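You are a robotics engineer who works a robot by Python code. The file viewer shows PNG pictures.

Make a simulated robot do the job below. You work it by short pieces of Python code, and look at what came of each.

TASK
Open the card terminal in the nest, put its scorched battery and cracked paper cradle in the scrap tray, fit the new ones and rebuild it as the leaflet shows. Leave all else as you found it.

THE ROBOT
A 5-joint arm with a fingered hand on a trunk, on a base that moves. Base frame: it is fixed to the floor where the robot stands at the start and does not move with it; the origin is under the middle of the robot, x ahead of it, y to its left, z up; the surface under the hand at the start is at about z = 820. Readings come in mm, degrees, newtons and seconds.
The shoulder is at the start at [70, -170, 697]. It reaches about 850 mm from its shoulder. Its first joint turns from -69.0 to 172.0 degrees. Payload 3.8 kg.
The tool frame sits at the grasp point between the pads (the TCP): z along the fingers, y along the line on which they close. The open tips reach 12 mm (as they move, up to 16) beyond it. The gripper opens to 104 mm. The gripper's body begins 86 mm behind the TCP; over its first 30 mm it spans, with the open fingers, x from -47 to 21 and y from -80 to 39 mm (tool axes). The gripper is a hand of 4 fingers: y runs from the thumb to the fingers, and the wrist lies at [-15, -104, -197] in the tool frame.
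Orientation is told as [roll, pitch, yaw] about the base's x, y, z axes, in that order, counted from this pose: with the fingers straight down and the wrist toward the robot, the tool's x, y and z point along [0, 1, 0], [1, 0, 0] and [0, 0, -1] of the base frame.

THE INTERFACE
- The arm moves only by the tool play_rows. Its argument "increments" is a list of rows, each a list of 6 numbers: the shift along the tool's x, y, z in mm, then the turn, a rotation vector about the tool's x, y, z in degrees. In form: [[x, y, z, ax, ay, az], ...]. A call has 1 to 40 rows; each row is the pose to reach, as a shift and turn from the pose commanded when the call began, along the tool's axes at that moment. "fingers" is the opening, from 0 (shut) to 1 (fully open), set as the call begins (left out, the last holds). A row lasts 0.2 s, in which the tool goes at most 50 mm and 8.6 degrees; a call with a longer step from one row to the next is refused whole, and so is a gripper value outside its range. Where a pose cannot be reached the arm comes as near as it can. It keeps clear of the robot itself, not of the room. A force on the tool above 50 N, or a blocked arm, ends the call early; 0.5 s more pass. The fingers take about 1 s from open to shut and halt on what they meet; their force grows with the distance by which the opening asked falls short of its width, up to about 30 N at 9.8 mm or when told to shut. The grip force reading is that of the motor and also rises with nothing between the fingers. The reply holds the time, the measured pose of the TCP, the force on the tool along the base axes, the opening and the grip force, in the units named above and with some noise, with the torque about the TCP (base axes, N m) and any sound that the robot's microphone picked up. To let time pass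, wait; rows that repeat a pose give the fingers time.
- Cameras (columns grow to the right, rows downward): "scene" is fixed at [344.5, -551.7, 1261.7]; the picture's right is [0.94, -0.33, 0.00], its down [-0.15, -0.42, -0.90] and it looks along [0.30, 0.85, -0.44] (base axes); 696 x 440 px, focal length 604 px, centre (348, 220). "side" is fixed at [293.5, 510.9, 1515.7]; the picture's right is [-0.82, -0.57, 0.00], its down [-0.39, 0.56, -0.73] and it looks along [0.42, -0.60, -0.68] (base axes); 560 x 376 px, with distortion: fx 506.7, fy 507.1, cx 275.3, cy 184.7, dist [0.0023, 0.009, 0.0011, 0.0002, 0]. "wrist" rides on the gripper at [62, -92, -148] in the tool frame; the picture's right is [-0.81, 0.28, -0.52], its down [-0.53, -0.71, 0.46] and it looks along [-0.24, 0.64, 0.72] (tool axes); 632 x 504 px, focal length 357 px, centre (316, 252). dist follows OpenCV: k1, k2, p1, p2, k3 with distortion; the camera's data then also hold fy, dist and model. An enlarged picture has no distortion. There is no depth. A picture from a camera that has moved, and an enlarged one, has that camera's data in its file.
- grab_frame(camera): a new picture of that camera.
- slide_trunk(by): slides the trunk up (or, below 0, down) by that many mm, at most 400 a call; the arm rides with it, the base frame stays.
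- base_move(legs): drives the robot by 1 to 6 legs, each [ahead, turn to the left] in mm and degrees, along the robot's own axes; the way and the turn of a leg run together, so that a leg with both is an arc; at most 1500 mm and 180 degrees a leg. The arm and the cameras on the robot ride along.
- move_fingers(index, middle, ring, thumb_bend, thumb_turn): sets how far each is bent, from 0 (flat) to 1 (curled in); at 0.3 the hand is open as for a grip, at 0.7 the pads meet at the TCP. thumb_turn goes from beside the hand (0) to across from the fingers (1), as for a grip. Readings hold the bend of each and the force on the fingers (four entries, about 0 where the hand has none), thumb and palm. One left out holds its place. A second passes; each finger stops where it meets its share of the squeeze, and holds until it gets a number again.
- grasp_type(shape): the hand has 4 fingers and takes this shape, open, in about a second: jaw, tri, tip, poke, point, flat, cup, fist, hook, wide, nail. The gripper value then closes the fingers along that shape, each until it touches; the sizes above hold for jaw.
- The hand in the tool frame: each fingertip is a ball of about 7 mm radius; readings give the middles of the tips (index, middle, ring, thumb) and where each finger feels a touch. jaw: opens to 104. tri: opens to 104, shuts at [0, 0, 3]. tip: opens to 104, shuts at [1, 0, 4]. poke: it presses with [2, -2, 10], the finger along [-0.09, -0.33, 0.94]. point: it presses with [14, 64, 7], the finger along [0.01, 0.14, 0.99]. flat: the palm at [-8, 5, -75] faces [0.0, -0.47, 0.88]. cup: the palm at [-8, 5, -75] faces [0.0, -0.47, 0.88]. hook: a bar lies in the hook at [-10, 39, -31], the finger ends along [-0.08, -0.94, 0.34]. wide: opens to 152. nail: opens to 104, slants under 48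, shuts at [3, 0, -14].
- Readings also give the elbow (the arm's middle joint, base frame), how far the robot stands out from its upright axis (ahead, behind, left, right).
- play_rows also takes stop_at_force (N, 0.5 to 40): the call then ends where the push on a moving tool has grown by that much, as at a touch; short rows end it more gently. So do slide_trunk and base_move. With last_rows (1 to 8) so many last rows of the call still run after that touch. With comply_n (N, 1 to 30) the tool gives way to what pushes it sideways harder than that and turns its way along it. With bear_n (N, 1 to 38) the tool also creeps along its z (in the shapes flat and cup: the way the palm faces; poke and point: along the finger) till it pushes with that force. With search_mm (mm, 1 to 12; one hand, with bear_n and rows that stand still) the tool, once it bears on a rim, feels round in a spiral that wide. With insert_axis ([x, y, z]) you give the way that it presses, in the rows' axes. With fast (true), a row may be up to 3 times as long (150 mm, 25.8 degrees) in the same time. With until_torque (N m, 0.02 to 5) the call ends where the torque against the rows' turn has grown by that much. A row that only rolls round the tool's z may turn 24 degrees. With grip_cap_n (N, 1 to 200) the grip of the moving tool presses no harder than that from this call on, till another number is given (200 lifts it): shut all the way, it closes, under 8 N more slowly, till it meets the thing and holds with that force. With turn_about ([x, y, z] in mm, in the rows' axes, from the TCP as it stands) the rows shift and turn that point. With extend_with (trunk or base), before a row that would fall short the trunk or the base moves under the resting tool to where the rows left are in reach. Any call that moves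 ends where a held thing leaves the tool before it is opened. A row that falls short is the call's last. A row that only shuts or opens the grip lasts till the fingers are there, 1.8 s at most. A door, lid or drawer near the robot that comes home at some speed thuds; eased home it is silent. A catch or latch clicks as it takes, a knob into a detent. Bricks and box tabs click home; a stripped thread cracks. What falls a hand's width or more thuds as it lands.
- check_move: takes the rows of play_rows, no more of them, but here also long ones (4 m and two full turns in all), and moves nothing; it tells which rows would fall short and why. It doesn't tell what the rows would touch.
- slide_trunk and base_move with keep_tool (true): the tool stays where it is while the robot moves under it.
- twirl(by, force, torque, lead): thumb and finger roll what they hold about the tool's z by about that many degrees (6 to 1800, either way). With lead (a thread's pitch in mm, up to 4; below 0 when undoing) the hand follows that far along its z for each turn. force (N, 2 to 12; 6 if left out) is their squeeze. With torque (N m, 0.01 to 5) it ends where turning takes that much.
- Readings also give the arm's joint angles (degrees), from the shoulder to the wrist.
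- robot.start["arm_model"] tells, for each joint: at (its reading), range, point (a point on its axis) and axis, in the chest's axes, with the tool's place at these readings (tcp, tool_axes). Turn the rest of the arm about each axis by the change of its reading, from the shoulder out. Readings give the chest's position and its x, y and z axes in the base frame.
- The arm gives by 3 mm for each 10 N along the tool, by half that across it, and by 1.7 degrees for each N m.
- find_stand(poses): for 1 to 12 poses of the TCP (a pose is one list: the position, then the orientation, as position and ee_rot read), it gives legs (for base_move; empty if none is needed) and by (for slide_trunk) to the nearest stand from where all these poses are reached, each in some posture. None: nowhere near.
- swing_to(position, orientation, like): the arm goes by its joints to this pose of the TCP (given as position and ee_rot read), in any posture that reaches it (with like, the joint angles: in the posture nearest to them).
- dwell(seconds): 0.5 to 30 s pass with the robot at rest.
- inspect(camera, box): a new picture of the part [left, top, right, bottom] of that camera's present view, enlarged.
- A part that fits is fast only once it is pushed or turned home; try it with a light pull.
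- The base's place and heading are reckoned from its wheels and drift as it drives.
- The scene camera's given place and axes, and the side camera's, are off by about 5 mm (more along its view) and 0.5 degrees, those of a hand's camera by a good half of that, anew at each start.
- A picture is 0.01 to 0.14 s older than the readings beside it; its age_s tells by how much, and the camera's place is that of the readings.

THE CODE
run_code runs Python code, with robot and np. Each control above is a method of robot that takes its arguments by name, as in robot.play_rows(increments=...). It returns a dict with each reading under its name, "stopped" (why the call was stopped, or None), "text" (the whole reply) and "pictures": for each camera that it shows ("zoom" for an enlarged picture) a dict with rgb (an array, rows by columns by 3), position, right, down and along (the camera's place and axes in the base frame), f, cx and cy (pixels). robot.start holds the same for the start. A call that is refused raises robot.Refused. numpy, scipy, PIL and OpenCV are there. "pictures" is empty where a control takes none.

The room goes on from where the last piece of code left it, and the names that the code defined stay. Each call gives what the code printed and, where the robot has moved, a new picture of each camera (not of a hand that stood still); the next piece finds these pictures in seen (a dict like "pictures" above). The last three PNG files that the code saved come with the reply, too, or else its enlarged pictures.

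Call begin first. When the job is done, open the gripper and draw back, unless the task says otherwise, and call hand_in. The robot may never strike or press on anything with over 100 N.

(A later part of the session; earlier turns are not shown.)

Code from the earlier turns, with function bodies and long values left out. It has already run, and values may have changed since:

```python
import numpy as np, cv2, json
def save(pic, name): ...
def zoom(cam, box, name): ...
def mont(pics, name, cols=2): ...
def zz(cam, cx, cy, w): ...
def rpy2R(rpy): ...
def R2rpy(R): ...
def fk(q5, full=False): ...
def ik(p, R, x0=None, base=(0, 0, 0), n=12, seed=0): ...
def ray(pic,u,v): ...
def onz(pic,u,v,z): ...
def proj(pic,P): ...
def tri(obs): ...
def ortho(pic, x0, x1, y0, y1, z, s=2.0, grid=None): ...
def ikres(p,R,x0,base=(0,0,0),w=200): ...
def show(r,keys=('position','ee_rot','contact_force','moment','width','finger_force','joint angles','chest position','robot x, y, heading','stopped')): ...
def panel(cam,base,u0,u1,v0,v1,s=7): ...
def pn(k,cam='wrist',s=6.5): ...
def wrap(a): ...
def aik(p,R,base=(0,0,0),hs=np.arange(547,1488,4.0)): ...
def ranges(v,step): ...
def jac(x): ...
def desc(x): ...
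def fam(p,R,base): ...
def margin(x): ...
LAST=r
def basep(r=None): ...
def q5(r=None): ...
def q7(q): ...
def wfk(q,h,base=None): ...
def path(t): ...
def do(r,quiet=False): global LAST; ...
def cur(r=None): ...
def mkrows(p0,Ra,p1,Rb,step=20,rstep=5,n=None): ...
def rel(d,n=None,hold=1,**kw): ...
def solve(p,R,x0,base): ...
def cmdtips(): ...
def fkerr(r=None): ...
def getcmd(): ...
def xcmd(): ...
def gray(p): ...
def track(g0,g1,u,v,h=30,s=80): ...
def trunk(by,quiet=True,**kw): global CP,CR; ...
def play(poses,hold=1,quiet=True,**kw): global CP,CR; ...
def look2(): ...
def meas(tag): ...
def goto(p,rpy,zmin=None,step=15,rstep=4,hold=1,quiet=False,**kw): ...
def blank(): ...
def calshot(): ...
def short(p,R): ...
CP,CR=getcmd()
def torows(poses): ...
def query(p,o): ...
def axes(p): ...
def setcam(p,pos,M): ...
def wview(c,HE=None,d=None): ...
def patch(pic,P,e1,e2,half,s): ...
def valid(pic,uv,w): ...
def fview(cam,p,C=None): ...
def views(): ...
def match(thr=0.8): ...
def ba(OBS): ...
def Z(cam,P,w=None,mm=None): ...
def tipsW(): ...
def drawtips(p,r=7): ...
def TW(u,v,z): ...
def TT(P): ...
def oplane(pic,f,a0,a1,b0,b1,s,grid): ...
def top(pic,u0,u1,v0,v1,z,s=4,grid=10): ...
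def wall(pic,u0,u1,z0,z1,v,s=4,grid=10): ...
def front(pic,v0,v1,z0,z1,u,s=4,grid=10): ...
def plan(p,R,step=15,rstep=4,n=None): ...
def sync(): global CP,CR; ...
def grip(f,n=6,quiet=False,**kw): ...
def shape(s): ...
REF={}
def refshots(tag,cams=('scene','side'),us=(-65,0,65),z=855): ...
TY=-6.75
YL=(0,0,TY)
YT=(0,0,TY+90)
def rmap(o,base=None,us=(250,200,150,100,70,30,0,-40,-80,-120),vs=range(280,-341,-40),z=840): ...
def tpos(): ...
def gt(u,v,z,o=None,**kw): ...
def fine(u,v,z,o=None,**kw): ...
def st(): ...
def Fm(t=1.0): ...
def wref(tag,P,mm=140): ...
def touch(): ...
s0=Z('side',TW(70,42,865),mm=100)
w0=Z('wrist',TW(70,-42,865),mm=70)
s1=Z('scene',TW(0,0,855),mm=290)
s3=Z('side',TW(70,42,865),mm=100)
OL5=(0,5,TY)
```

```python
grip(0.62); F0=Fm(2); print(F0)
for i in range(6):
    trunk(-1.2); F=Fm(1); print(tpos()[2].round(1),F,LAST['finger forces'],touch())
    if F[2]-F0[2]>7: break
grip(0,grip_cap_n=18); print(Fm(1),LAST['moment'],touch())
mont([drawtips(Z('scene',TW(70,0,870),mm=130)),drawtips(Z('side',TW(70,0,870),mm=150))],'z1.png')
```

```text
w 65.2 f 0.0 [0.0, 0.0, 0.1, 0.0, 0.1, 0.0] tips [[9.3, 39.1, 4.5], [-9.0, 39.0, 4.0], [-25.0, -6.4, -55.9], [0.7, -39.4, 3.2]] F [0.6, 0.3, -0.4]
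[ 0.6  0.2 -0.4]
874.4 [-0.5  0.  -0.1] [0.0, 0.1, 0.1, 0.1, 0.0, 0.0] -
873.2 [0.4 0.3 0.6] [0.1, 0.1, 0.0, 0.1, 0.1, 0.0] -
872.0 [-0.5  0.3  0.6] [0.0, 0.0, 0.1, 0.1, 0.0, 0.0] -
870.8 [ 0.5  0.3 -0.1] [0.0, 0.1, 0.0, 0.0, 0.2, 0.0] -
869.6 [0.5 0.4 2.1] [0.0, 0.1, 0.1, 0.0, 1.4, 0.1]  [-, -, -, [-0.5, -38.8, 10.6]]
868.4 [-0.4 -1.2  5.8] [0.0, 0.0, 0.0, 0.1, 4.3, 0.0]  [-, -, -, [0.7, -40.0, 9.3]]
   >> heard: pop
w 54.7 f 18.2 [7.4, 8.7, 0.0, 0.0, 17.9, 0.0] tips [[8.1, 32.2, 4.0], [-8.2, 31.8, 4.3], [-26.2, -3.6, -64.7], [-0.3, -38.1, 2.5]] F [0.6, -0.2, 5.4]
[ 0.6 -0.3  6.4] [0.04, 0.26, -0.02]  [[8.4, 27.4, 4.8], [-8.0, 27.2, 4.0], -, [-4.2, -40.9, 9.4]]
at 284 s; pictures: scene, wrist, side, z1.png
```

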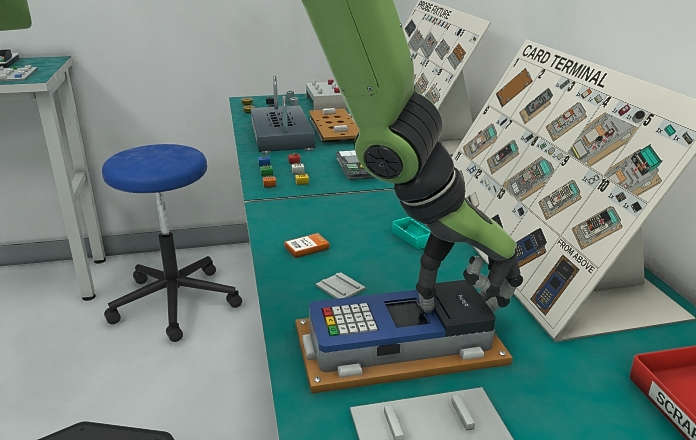

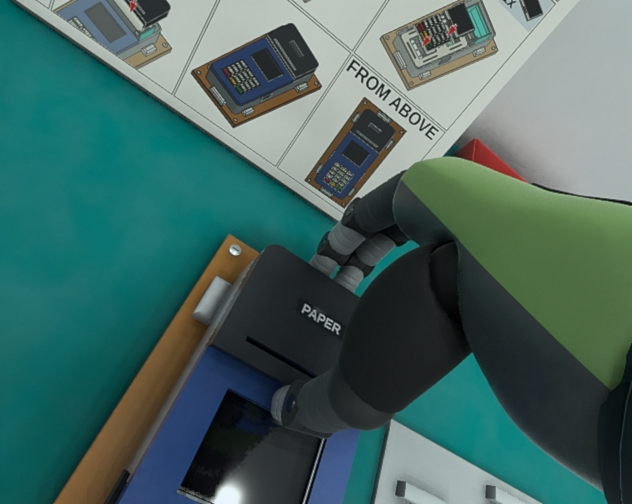

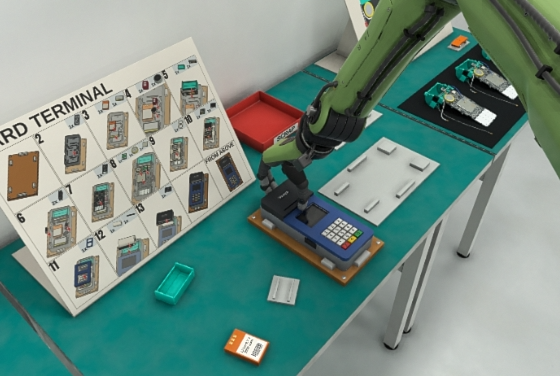

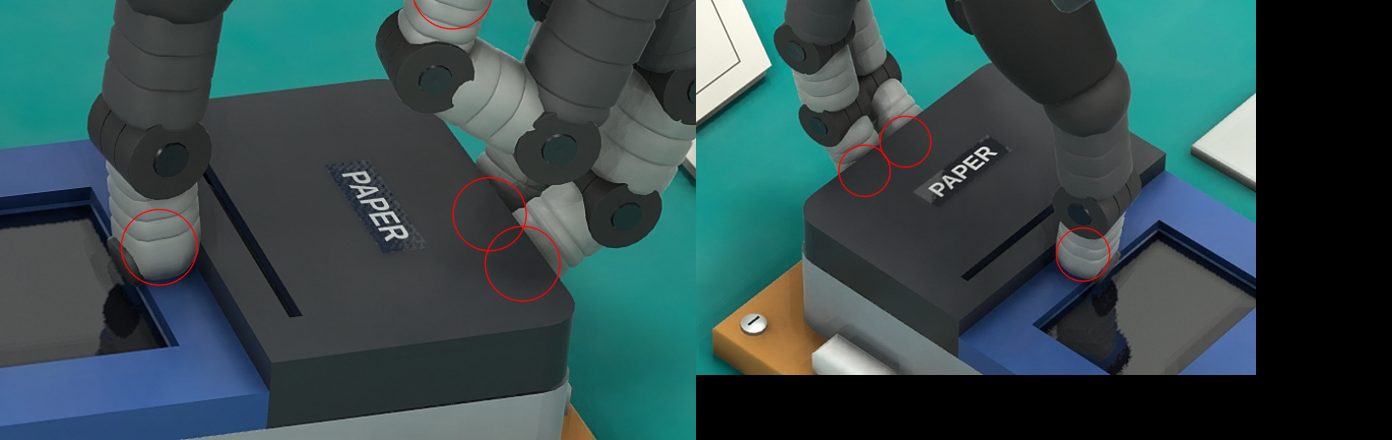

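```python
grip(0.66); trunk(8); grip(0.75,quiet=True); trunk(40)
s1=Z('scene',TW(0,0,855),mm=290)
grip(1,quiet=True); fine(70,0,895,YT,zmin=915)
trunk(-24.5,stop_at_force=4); st()
grip(0,grip_cap_n=6); print(Fm(1),LAST['moment'],touch())
trunk(4); print(Fm(1),LAST['moment'],LAST['finger forces'],touch())
s2=Z('scene',TW(0,0,855),mm=290)
mont([wall(s1,-120,120,820,885,-42,4.5),wall(s2,-120,120,820,885,-42,4.5)],'z1.png',1)
```

```text
>> heard: snap
w 73.9 f 0.1 [0.0, 0.0, 0.0, 0.0, 1.6, 0.0] tips [[8.2, 41.3, 4.2], [-7.9, 41.1, 3.7], [-25.0, -6.4, -55.7], [0.3, -45.3, 2.5]] F [-2.2, 0.7, 0.4]
T cmd [ 69.73  -0.07 895.  ] [-0.02 -0.01 83.26] read [ 69.07  -0.99 896.1 ] [0.1, 0.2, 82.9] F [-0.6, -0.2, -0.9] w 97.4 
T cmd [ 69.73  -0.07 870.5 ] [-0.02 -0.01 83.26] read [ 69.62  -1.32 870.5 ] [0.1, 0.2, 82.9] F [-0.2, -0.8, -0.2] w 97.4 
w 82.7 f 5.9 [2.3, 2.3, 0.1, 0.0, 4.8, 0.0] tips [[9.1, 48.3, 4.6], [-7.6, 47.7, 3.7], [-24.4, -5.9, -66.1], [-0.5, -46.8, 3.1]] F [-0.7, -0.4, 0.4]
[ 0.8 -0.1  0.3] [-0.01, -0.02, -0.01]  [[8.9, 43.1, 2.5], [-8.0, 42.7, 4.3], -, [0.2, -40.2, 3.4]]
[-0.6 -0.2 -3. ] [-0.02, 0.0, 0.0] [2.2, 2.4, 0.1, 0.0, 4.7, 0.1]  [[8.5, 42.5, 3.5], [-7.9, 43.0, 4.0], -, [-0.4, -40.9, 1.7]]
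at 318 s; pictures: scene, wrist, side, z1.png
```

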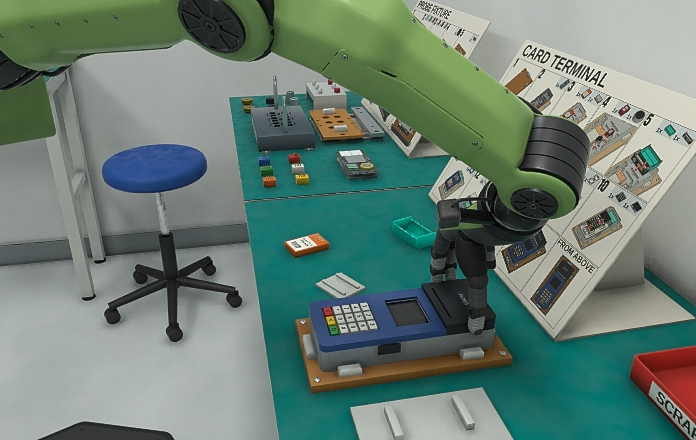

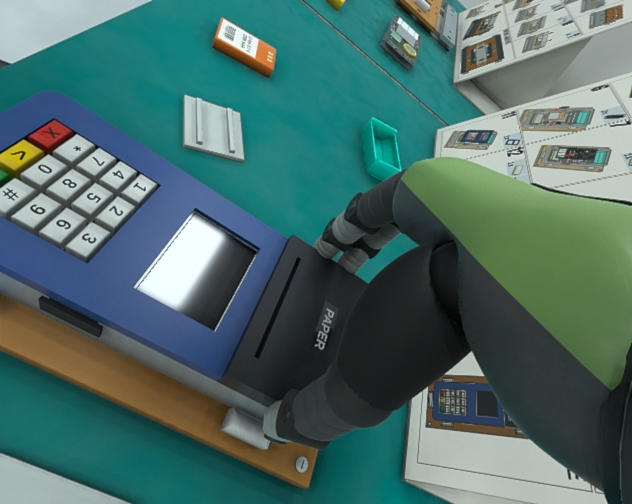

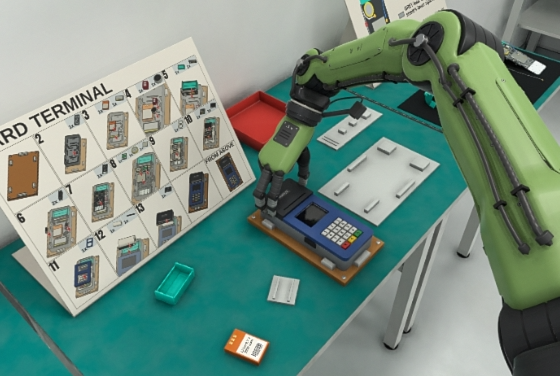

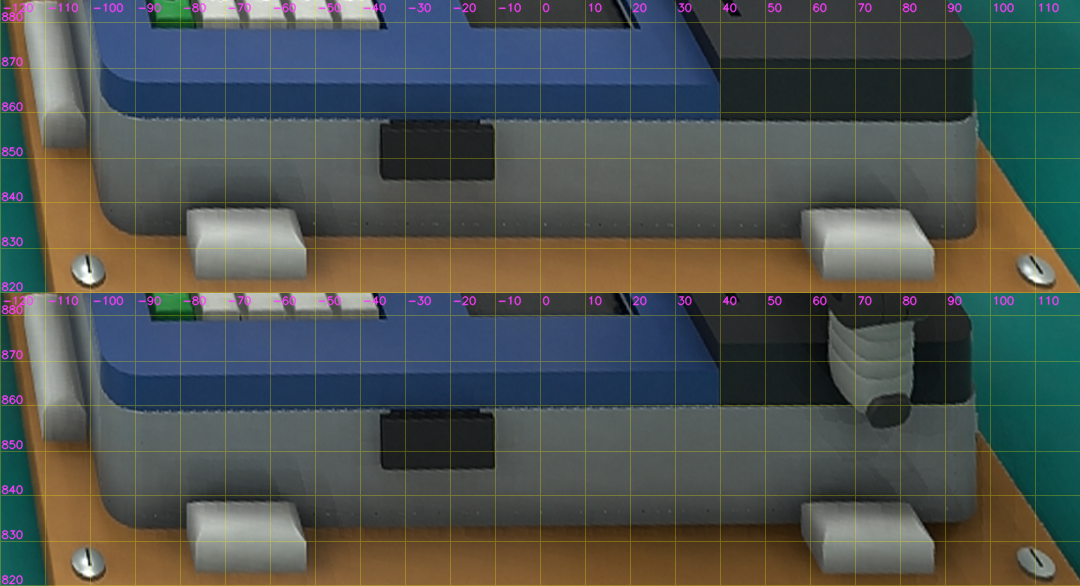

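```python
trunk(-4); grip(0.95,quiet=True); trunk(-5.3,stop_at_force=4); st()
grip(0,grip_cap_n=18); print(Fm(1),LAST['moment'],touch())
for i in range(3):
    trunk(1.5); print(tpos()[2].round(1),Fm(1),LAST['moment'],LAST['finger forces'],touch())
s2=Z('scene',TW(0,0,855),mm=290)
mont([wall(s2,-120,120,820,885,-42,4.5)],'z1.png',1)
```

```text
T cmd [ 69.73  -0.07 865.2 ] [-0.02 -0.01 83.26] read [ 69.93   1.13 865.1 ] [-0.1, 0.3, 83.0] F [-0.3, 0.6, 0.4] w 97.1 
w 80.7 f 17.9 [7.5, 8.2, 0.0, 0.1, 16.9, 0.1] tips [[8.3, 47.3, 5.1], [-9.4, 48.5, 4.1], [-25.5, -5.1, -63.6], [-0.2, -46.0, 2.8]] F [0.0, -0.9, -0.2]
[-0.2 -1.5  1. ] [0.01, 0.02, -0.01]  [[8.1, 43.3, 3.1], [-8.9, 42.7, 3.7], -, [-0.4, -41.3, 2.3]]
866.7 [-1.2 -0.1 -1.8] [-0.01, 0.02, 0.0] [7.6, 8.8, 0.0, 0.1, 16.5, 0.1]  [[8.6, 42.9, 2.6], [-8.4, 43.3, 3.7], -, [-0.1, -40.7, 2.3]]
868.2 [-0.6 -1.  -1.7] [0.0, 0.01, 0.06] [7.3, 8.3, 0.0, 0.0, 17.1, 0.0]  [[9.0, 43.1, 3.3], [-9.1, 43.2, 2.7], -, [-0.3, -41.0, 2.1]]
869.7 [-1.3 -0.6 -3. ] [-0.01, -0.01, 0.03] [7.5, 8.2, 0.0, 0.0, 17.0, 0.0]  [[8.3, 44.0, 3.5], [-9.2, 42.8, 3.5], -, [0.7, -41.9, 2.6]]
at 330 s; pictures: scene, wrist, side, z1.png
```

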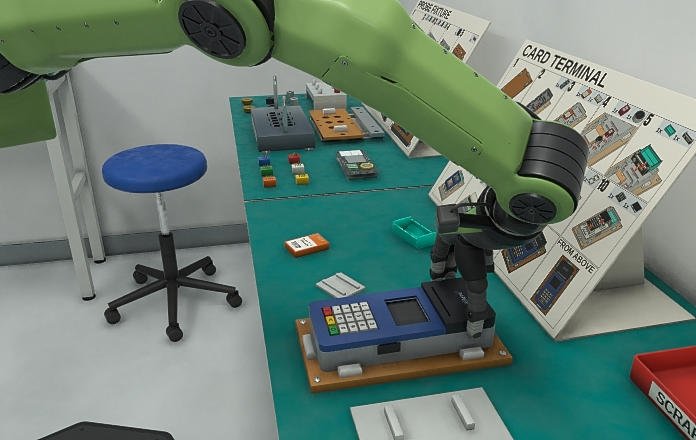

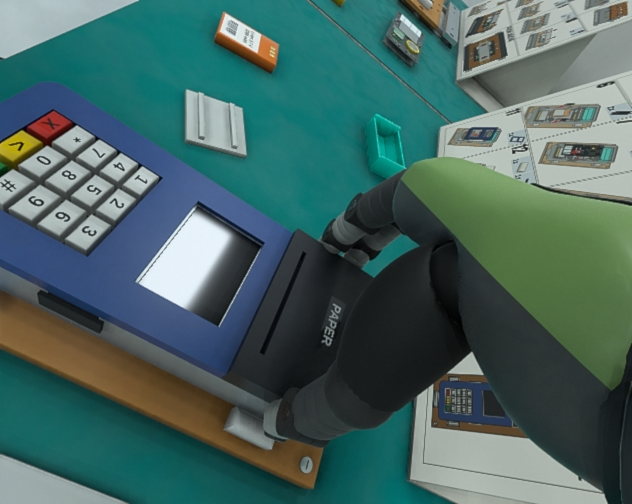

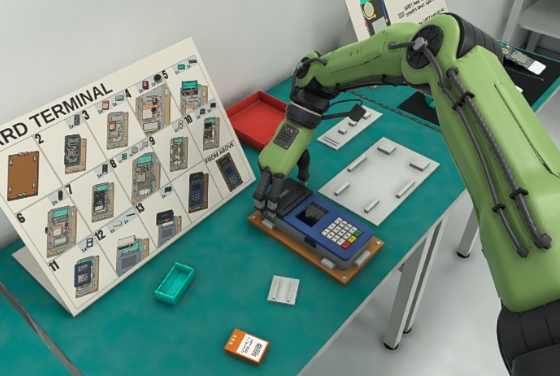

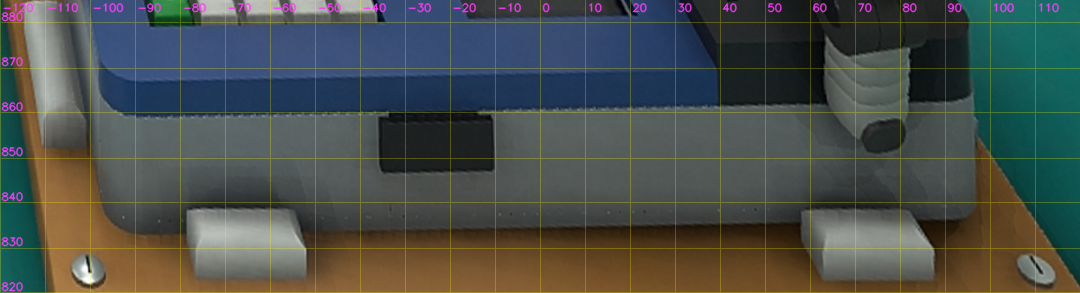

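```python
trunk(-4.5); grip(0.95,quiet=True); trunk(45); grip(0.62,quiet=True)
fine(70.8,0,890,(0,2,TY),zmin=912)
trunk(-14.5,stop_at_force=4); st()
grip(0.57); print(Fm(1),touch())
for i in range(5):
    trunk(-1.0); F=Fm(1); print(tpos()[2].round(1),TT(cur()[0]),F,LAST['finger forces'],touch())
    if F[2]>5: break
mont([drawtips(Z('scene',TW(70,0,870),mm=130)),drawtips(Z('side',TW(70,0,870),mm=150))],'z1.png')
```

```text
T cmd [ 70.89   0.13 889.99] [ 0.02  2.02 -6.74] read [ 70.25   0.97 891.5 ] [-0.2, 2.3, -6.8] F [0.0, 0.8, -0.2] w 65.3 
T cmd [ 70.89   0.13 875.49] [ 0.02  2.02 -6.74] read [ 71.5  -0.2 876.7] [-0.2, 2.3, -6.8] F [-0.5, 0.8, 0.1] w 65.3 
w 60.0 f 0.0 [0.0, 0.0, 0.0, 0.0, 0.1, 0.0] tips [[8.3, 37.1, 4.0], [-8.9, 36.6, 4.2], [-24.7, -6.6, -55.7], [-0.4, -38.6, 2.7]] F [0.1, -0.5, 0.6]
[-0.6  0.7  0.6] -
874.5 [ 71.91   0.56 874.7 ] [-0.4 -0.5  0.6] [0.1, 0.0, 0.0, 0.0, 0.7, 0.1]  [-, -, -, [0.6, -31.7, 6.0]]
873.5 [ 71.59  -0.08 873.2 ] [-1.5  0.6 -0.3] [0.0, 0.0, 0.0, 0.0, 0.9, 0.1]  [-, -, -, [0.6, -30.6, 5.3]]
872.5 [ 72.29  -0.1  873.8 ] [-1.7  0.   6.4] [0.0, 0.1, 0.0, 0.1, 6.5, 0.0]  [-, -, -, [1.6, -40.6, 9.5]]
at 359 s; pictures: scene, wrist, side, z1.png
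```

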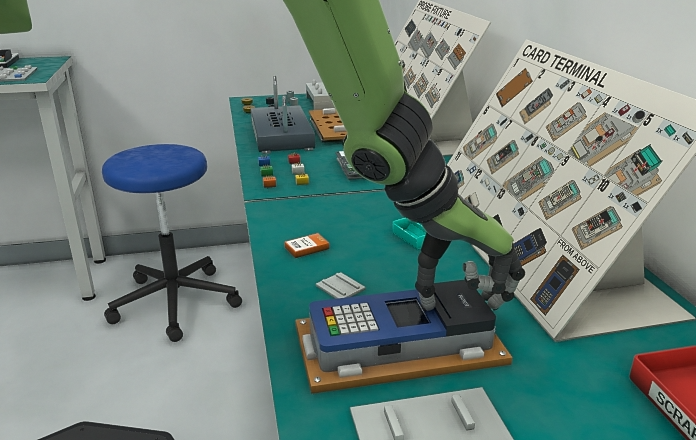

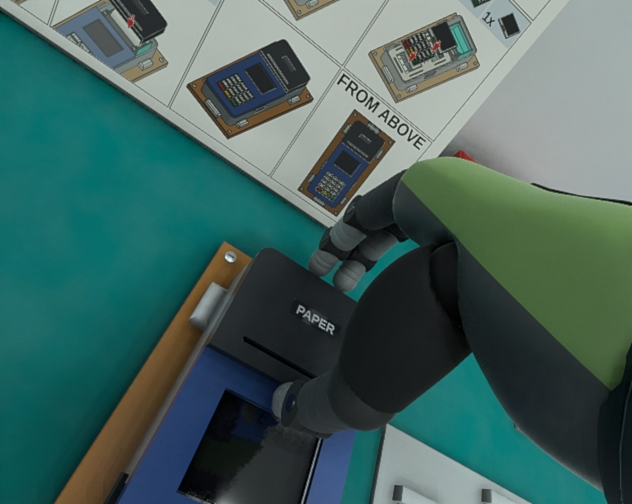

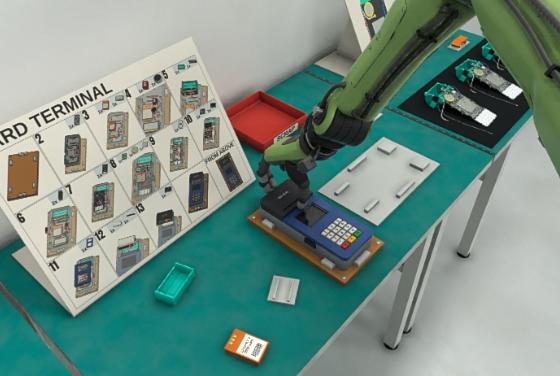

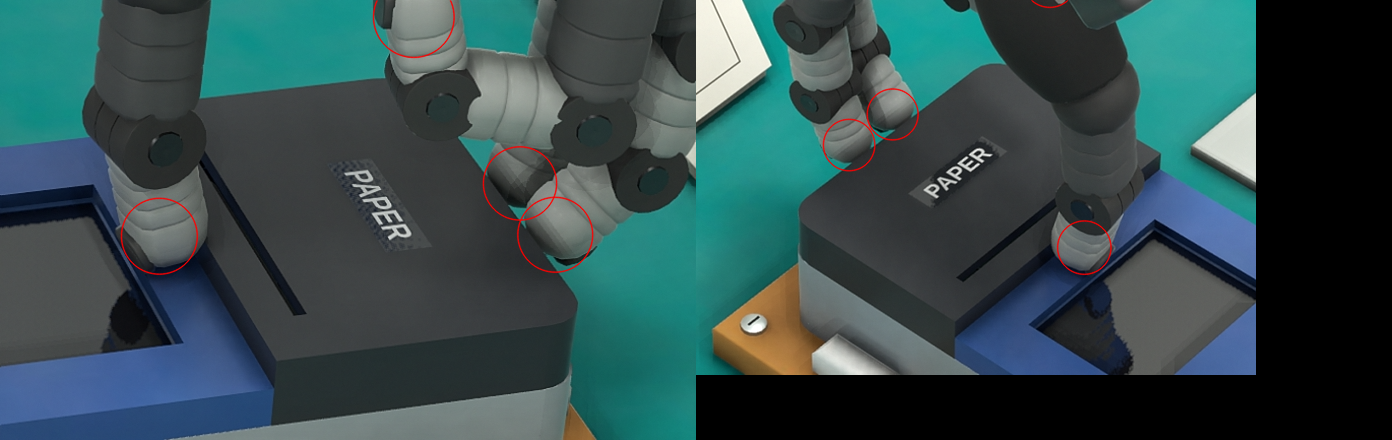

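```python
def heard(r): 
    return [l for l in r['text'].split('\n') if l.startswith('heard')]
r=grip(0,grip_cap_n=14); print(Fm(1),LAST['moment'],touch())
popped=bool(heard(r))
piv=CP+CR@np.array([0,-39,9.5]); pit=2.0
for i in range(8):
    if popped: break
    pit-=0.4; R=rpy2R((0,pit,TY)); p=piv-R@np.array([0,-39,9.5])
    pl=plan(p,R,n=1); dz=p[2]-pl[-1][0][2]
    r1=trunk(dz); r2=play([(q[0]+[0,0,dz],q[1]) for q in pl],hold=2)
    F=Fm(0.5); print(round(pit,1),round(dz,1),F,LAST['moment'],LAST['ee_rot'],LAST['finger forces'],touch())
    popped=bool(heard(r1) or heard(r2) or heard(LAST))
s2=Z('scene',TW(0,0,855),mm=290)
mont([wall(s2,-120,120,820,885,-42,4.5)],'z1.png',1)
```

```text
w 52.1 f 14.2 [6.5, 6.7, 0.0, 0.0, 16.9, 0.0] tips [[8.2, 31.1, 4.6], [-8.4, 30.8, 4.0], [-24.8, -5.3, -62.8], [0.2, -36.8, 3.6]] F [-0.1, 0.6, 8.4]
[-0.5  0.   8.2] [0.1, 0.36, -0.03]  [[8.0, 27.1, 4.5], [-7.9, 26.6, 4.4], -, [1.7, -35.6, 5.8]]
1.6 -0.7 [-1.6  0.  14. ] [0.07, 0.57, -0.01] [0.0, 2.1, -6.7] [5.9, 6.2, 0.0, 0.0, 22.5, 0.0]  [[7.9, 26.1, 3.3], [-8.0, 25.9, 3.9], -, [1.7, -36.0, 6.7]]
1.2 -0.7 [-2.4 -1.4 12.2] [0.1, 0.62, 0.02] [-0.2, 1.8, -6.6] [6.0, 6.0, 0.1, 0.1, 21.7, 0.0]  [[8.5, 26.2, 3.6], [-9.4, 26.2, 4.2], -, [0.7, -36.2, 7.3]]
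0.8 -0.7 [-0.9 -0.9 10.5] [0.09, 0.53, 0.03] [0.0, 1.5, -6.7] [6.5, 6.6, 0.0, 0.1, 18.9, 0.0]  [[8.8, 27.4, 3.8], [-9.1, 27.2, 3.8], -, [-0.3, -36.2, 7.0]]
0.4 -0.7 [ 0.1 -2.4 10.9] [0.12, 0.6, 0.06] [-0.2, 1.3, -6.8] [6.4, 6.5, 0.0, 0.0, 20.2, 0.0]  [[9.1, 27.3, 4.0], [-8.9, 26.2, 4.3], -, [1.0, -36.1, 7.9]]
0.0 -0.7 [-0.5 -0.8 14.7] [0.13, 0.69, -0.03] [0.1, 1.2, -6.7] [6.1, 6.1, 0.0, 0.1, 23.3, 0.1]  [[9.2, 26.1, 3.4], [-8.0, 26.2, 3.6], -, [1.6, -37.2, 7.5]]
-0.4 -0.7 [-2.5 -1.2 17.7] [0.13, 0.89, 0.0] [0.0, 0.6, -7.0] [5.4, 5.4, 0.0, 0.0, 27.5, 0.1]  [[9.8, 26.0, 5.1], [-9.8, 26.0, 4.4], -, [1.3, -37.6, 8.0]]
-0.8 -0.7 [ 1.5 -0.3  6.9] [0.08, 0.45, 0.02] [0.0, 0.1, -6.8] [6.6, 6.6, 0.0, 0.1, 15.8, 0.0]  [[9.8, 27.0, 5.5], [-9.4, 26.8, 5.1], -, [0.5, -34.4, 7.2]]
-1.2 -0.7 [ 0.  -0.2 10.9] [0.08, 0.51, -0.03] [-0.2, -0.3, -7.0] [2.4, 2.3, 0.0, 0.0, 17.9, 0.0]  [[9.0, 26.8, 5.5], [-9.3, 27.0, 4.9], -, [1.3, -37.1, 8.0]]
at 376 s; pictures: scene, wrist, side, z1.png
```

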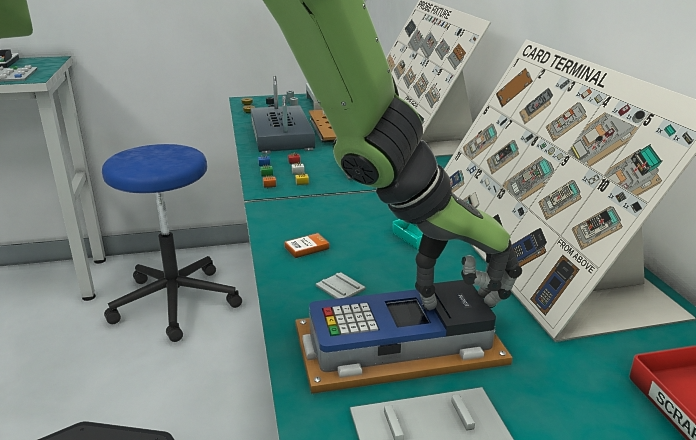

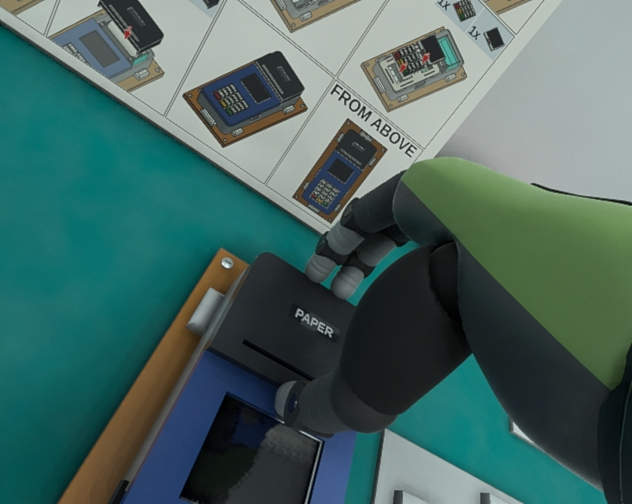

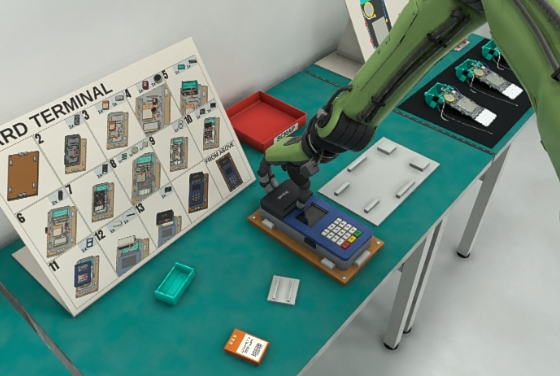

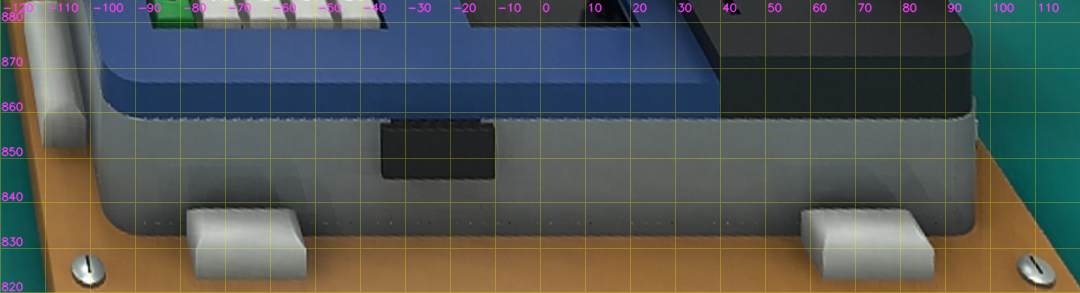

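```python
trunk(2.5); grip(0.7); trunk(40); grip(1,quiet=True)
fine(70,0,890,YT,zmin=912)
trunk(-22,stop_at_force=4); st()
grip(0,grip_cap_n=26); print(Fm(1),LAST['moment'],touch())
print(desc(xcmd()))
def rotstep(R,p,hold=2):
    pl=plan(p,R,n=1); dz=p[2]-pl[-1][0][2]; hs=[]
    if dz>0.1:
        hs+=heard(trunk(dz)); hs+=heard(play([(q[0]+[0,0,dz],q[1]) for q in pl],hold=hold))
    else:
        hs+=heard(play(pl,hold=hold))
        if dz<-0.1: hs+=heard(trunk(dz))
    return hs
trunk(3); print(Fm(1),LAST['moment'])
pc=CP.copy()
for dy in (0.5,1.0,1.5,2.0,2.5):
    hs=rotstep(rpy2R((0,0,TY+90+dy)),pc); F=Fm(0.5)
    print(dy,F,LAST['moment'],LAST['ee_rot'],LAST['finger forces'],touch())
    if hs or heard(LAST) or abs(LAST['moment'][2])>0.9: break
s2=Z('scene',TW(0,0,855),mm=290)
mont([wall(s2,-120,120,820,885,-42,4.5)],'z1.png',1)
```

```text
w 75.0 f 0.0 [0.0, 0.0, 0.0, 0.0, 0.0, 0.0] tips [[8.8, 44.4, 4.0], [-9.1, 43.2, 4.5], [-25.4, -7.0, -55.0], [-0.4, -44.5, 2.6]] F [0.4, 0.2, -0.1]
T cmd [ 69.94  -0.23 890.12] [-0.03  0.03 83.26] read [ 70.04  -0.67 891.  ] [-0.1, 0.2, 83.2] F [0.8, -1.1, -0.3] w 95.1 
T cmd [ 69.94  -0.23 868.12] [-0.03  0.03 83.26] read [ 69.73  -0.61 868.7 ] [-0.1, 0.2, 83.2] F [-0.9, -0.1, -0.3] w 95.1 
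w 80.5 f 26.1 [11.2, 11.4, 0.1, 0.0, 25.0, 0.0] tips [[8.5, 47.2, 5.4], [-8.2, 47.9, 4.3], [-25.3, -5.8, -62.7], [-0.5, -44.5, 4.2]] F [-0.2, -2.7, 0.2]
[ 0.5 -2.7 -0.7] [0.01, -0.01, 0.03]  [[8.5, 43.9, 2.2], [-7.6, 44.4, 4.2], -, [0.1, -39.8, 1.8]]
[ -55.04  115.16   58.07   69.35   59.54 1148.6 ] dh/dxy [-1.76  1.16] dh/drpy [-8.49 -2.45 -2.38] dq/dmm 0.30 elbow [ 205.28 -476.76 1207.14]
[-1.2 -0.7 -3.2] [-0.1, 0.0, -0.04]
0.5 [-0.5 -1.4 -2.8] [0.0, -0.02, -0.05] [0.2, 0.0, 83.6] [11.4, 11.9, 0.1, 0.0, 24.9, 0.1]  [[8.8, 44.0, 1.2], [-9.0, 43.6, 4.1], -, [-0.1, -39.7, 1.9]]
1.0 [-2.8 -2.2 -1.1] [0.0, 0.0, -0.08] [-0.1, 0.2, 84.0] [11.4, 11.7, 0.1, 0.1, 25.1, 0.0]  [[8.8, 44.0, 1.8], [-9.1, 42.7, 4.2], -, [0.9, -40.1, 1.8]]
   >> heard: pop
1.5 [ 2.6 -0.1  1.1] [0.02, -0.03, -0.1] [0.0, 0.2, 84.5] [11.3, 13.0, 0.1, 0.0, 24.4, 0.0]  [[9.2, 43.5, 2.3], [-8.9, 44.2, 4.1], -, [-0.5, -40.6, 2.2]]
at 413 s; pictures: scene, wrist, side, z1.png
```

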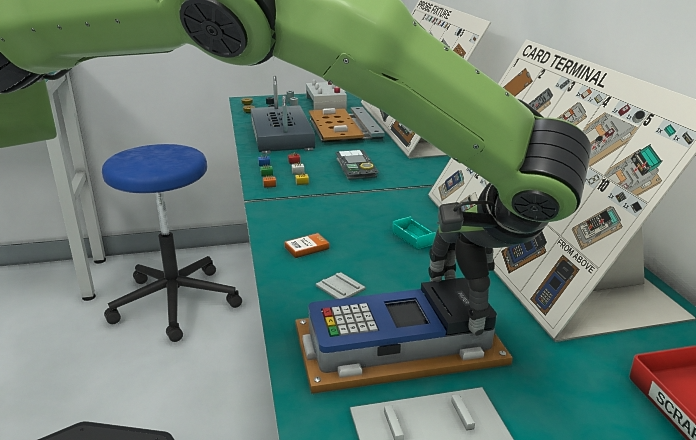

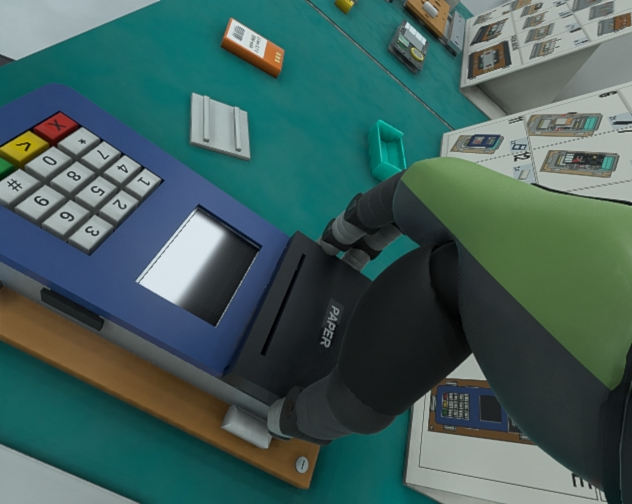

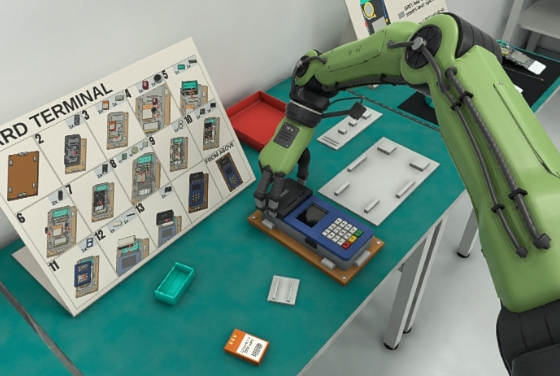

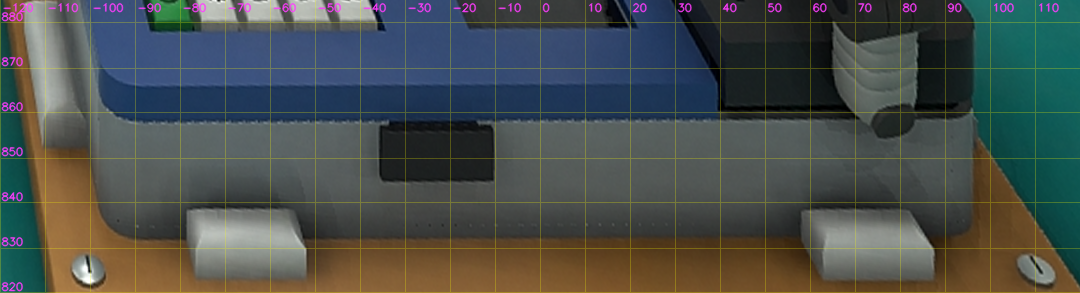

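```python
rotstep(rpy2R((0,0,TY+90+0.5)),pc); print(Fm(0.5),LAST['moment'])
trunk(4,stop_at_force=5); print(Fm(0.5),LAST['moment'])
rotstep(rpy2R(YT),CP.copy()); trunk(10,stop_at_force=5); print(Fm(0.5),LAST['moment']); sync(); st()
grip(0,grip_cap_n=12)
g=wref('lid_up',TW(70,0,880))
mont([g['sc'],g['sd']],'z1.png')
mont([wall(g['sc'],20,115,850,900,-42,6),wall(g['sd'],20,115,850,900,42,6)],'z2.png')
```

```text
[ 1.1  0.  -0.2] [-0.01, -0.01, -0.04]
[-0.5 -0.1 -0.4] [-0.01, -0.04, 0.0]
[-0.2 -0.1 -0.4] [-0.02, -0.02, 0.01]
T cmd [ 70.07  -0.41 885.32] [ 0.04 -0.06 83.25] read [ 71.35  -1.52 883.9 ] [0.1, -0.1, 83.3] F [-0.2, -0.1, -0.4] w 74.3 
w 78.5 f 12.3 [5.0, 6.2, 0.0, 0.1, 11.3, 0.0] tips [[9.1, 48.7, 3.8], [-9.0, 47.8, 4.0], [-25.0, -4.3, -64.6], [-0.2, -46.3, 2.7]] F [0.0, -0.7, -0.1]
at 421 s; pictures: scene, wrist, side, z1.png, z2.png
```

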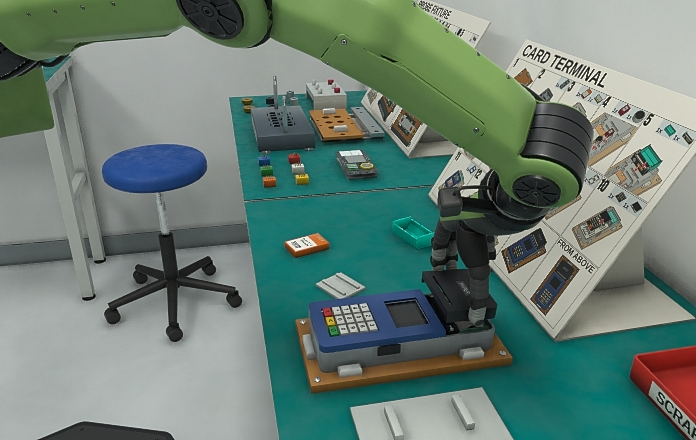

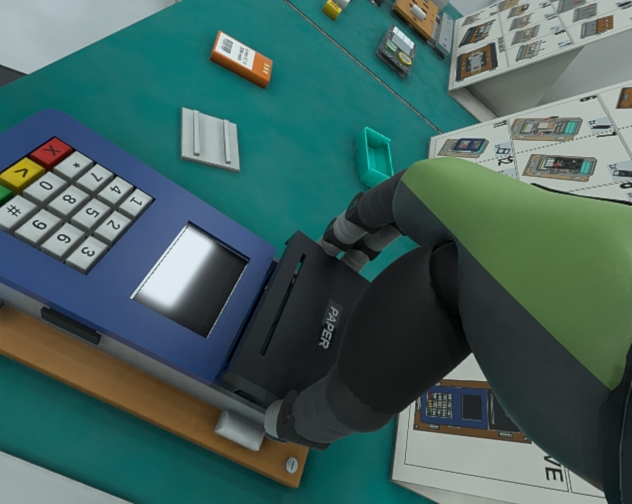

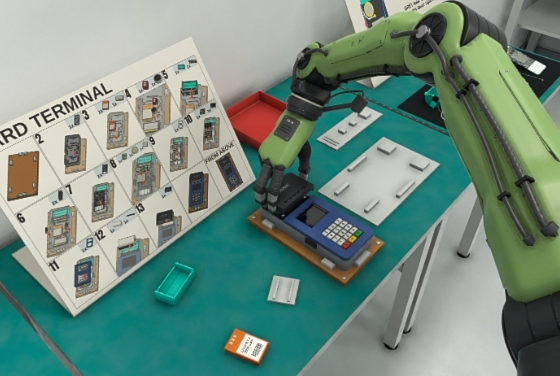

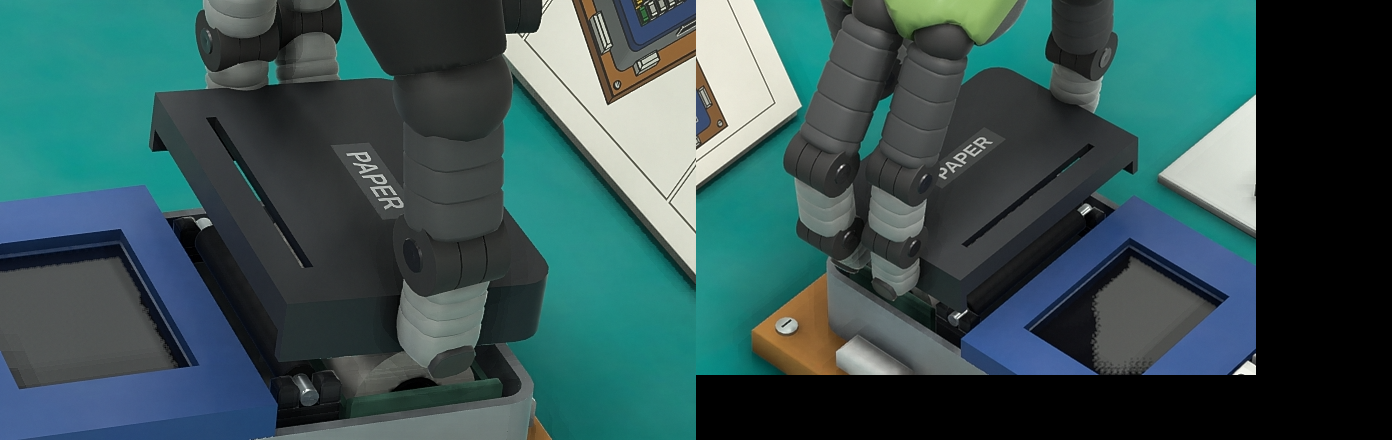

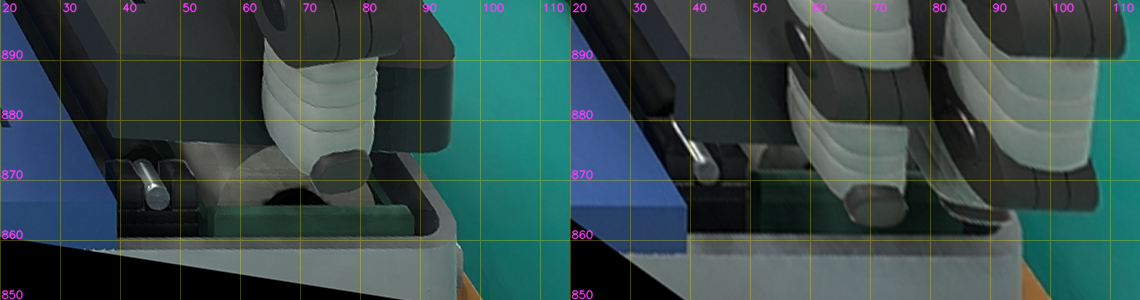

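```python
gt(52,138,905,YT,zmin=905); sync(); st()
trunk(-66); 
a1=Z('scene',CP,mm=150); b1=Z('side',CP,mm=170)
def lower(zmin,thr=2.5,step=1.0,F0=None,verbose=True):
    F0=Fm(1) if F0 is None else F0
    while CP[2]>zmin+0.05:
        r=trunk(-min(step,CP[2]-zmin)); hs=heard(r); F=Fm(0.6)-F0
        if verbose: print('  z %.1f'%CP[2],F.round(1),LAST['moment'])
        if F[2]>thr or np.hypot(F[0],F[1])>5: break
    return F
lower(827,step=1.5)
mont([a1,b1,Z('scene',CP,mm=150),Z('side',CP,mm=170)],'z1.png')
```

```text
T cmd [ 51.85 138.31 905.27] [-0.07  0.11 83.23] read [ 50.69 137.31 905.4 ] [0.1, -0.2, 83.3] F [-0.8, 0.5, 0.0] w 78.5 
  z 837.8 [-0.3  1.3  0.5] [-0.02, -0.01, -0.01]
  z 836.3 [-0.3  1.3  1.1] [0.03, -0.01, -0.01]
  z 834.8 [0.1 1.4 0.5] [0.03, -0.02, -0.02]
  z 833.3 [-0.9 -0.1  3.9] [0.12, -0.01, 0.0]
at 433 s; pictures: scene, wrist, side, z1.png
```

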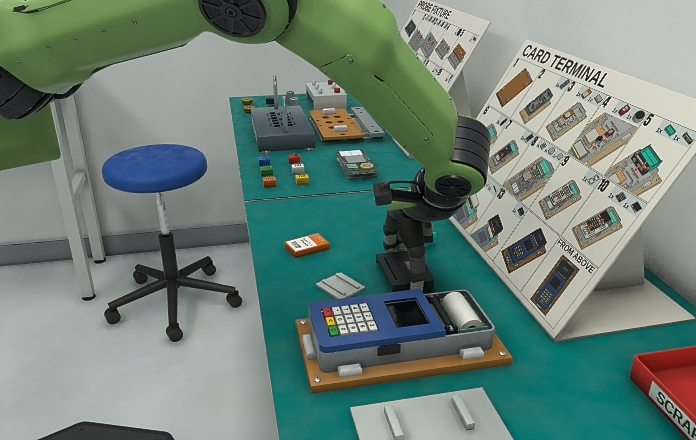

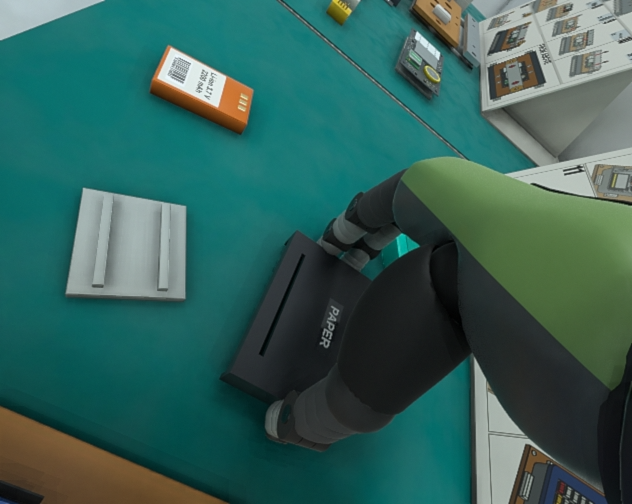

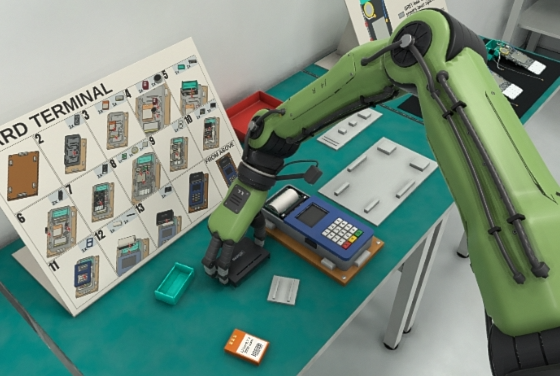

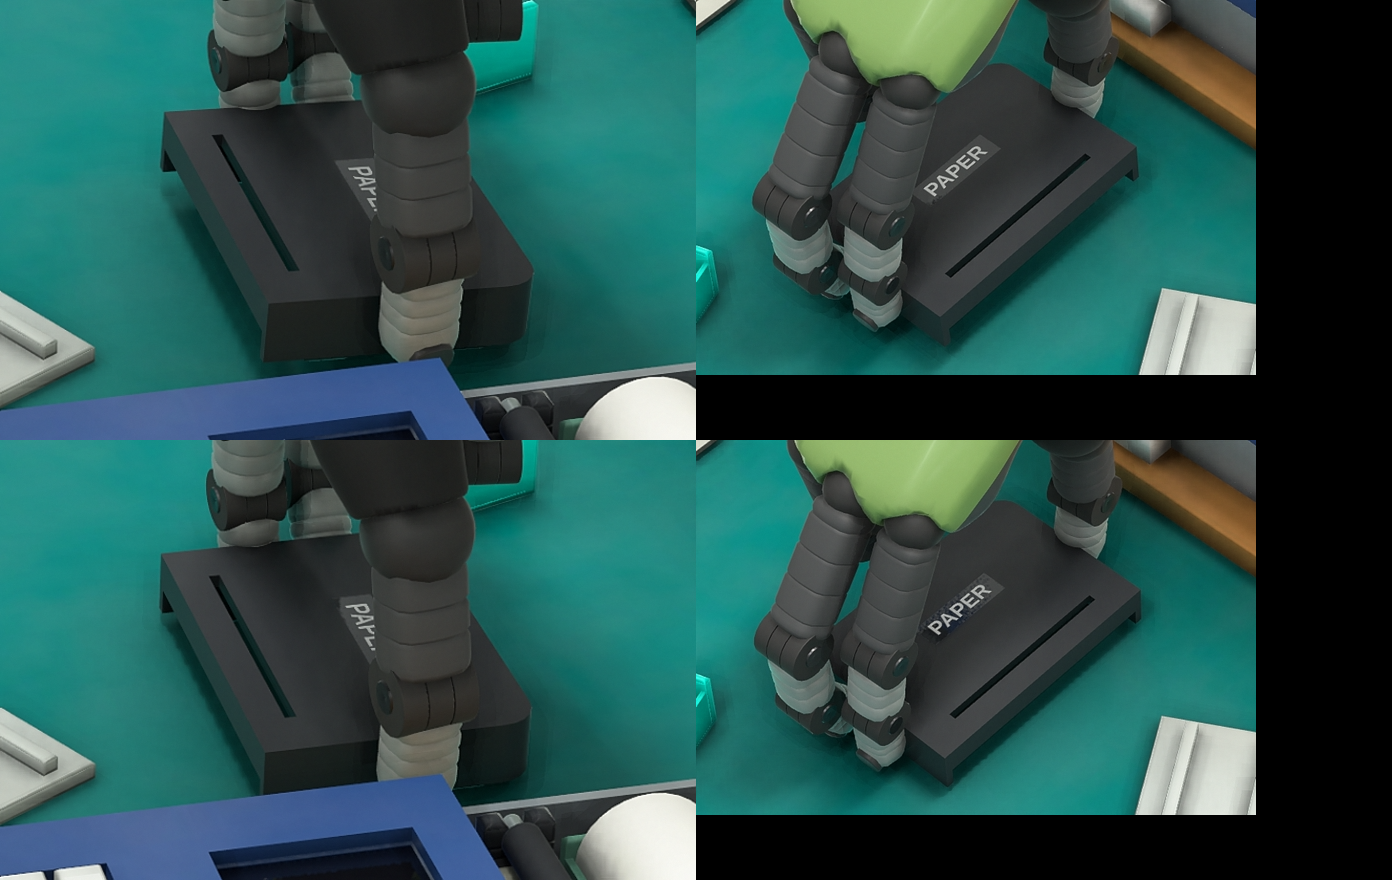

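```python
trunk(-0.5); grip(0.97); trunk(8); trunk(75)
a1=Z('scene',TW(52,138,835),mm=150)
gt(50,40,930,(0,0,45),zmin=925); gt(0,-70,935,YL,zmin=930); sync(); st()
w1=Z('wrist',TW(70,0,860),mm=130); b1=Z('side',TW(70,0,860),mm=150); b2=Z('side',TW(52,138,835),mm=150)
gt(-30,110,960,(0,0,20)); sync()
a2=Z('scene',TW(70,0,860),mm=130); w2=Z('wrist',TW(52,138,835),mm=150)
REF['bay']=(w1,a2,b1)
mont([top(w1,30,110,-50,50,860,5),top(a2,30,110,-50,50,860,5),top(b1,30,110,-50,50,860,5)],'z1.png',3)
mont([w1,a2],'z2.png')
```

```text
w 96.8 f 0.0 [0.0, 0.0, 0.0, 0.0, 0.0, 0.0] tips [[9.1, 57.5, 2.5], [-9.8, 58.0, 3.6], [-25.4, -7.2, -56.1], [-0.2, -57.6, 1.7]] F [-0.3, -0.5, -0.4]
T cmd [ -1.16 -70.14 934.24] [ 0.02 -0.01 -6.75] read [ -0.08 -71.   933.7 ] [0.2, 0.1, -6.7] F [0.9, 0.0, -0.3] w 96.8
at 457 s; pictures: scene, wrist, side, z1.png, z2.png
```

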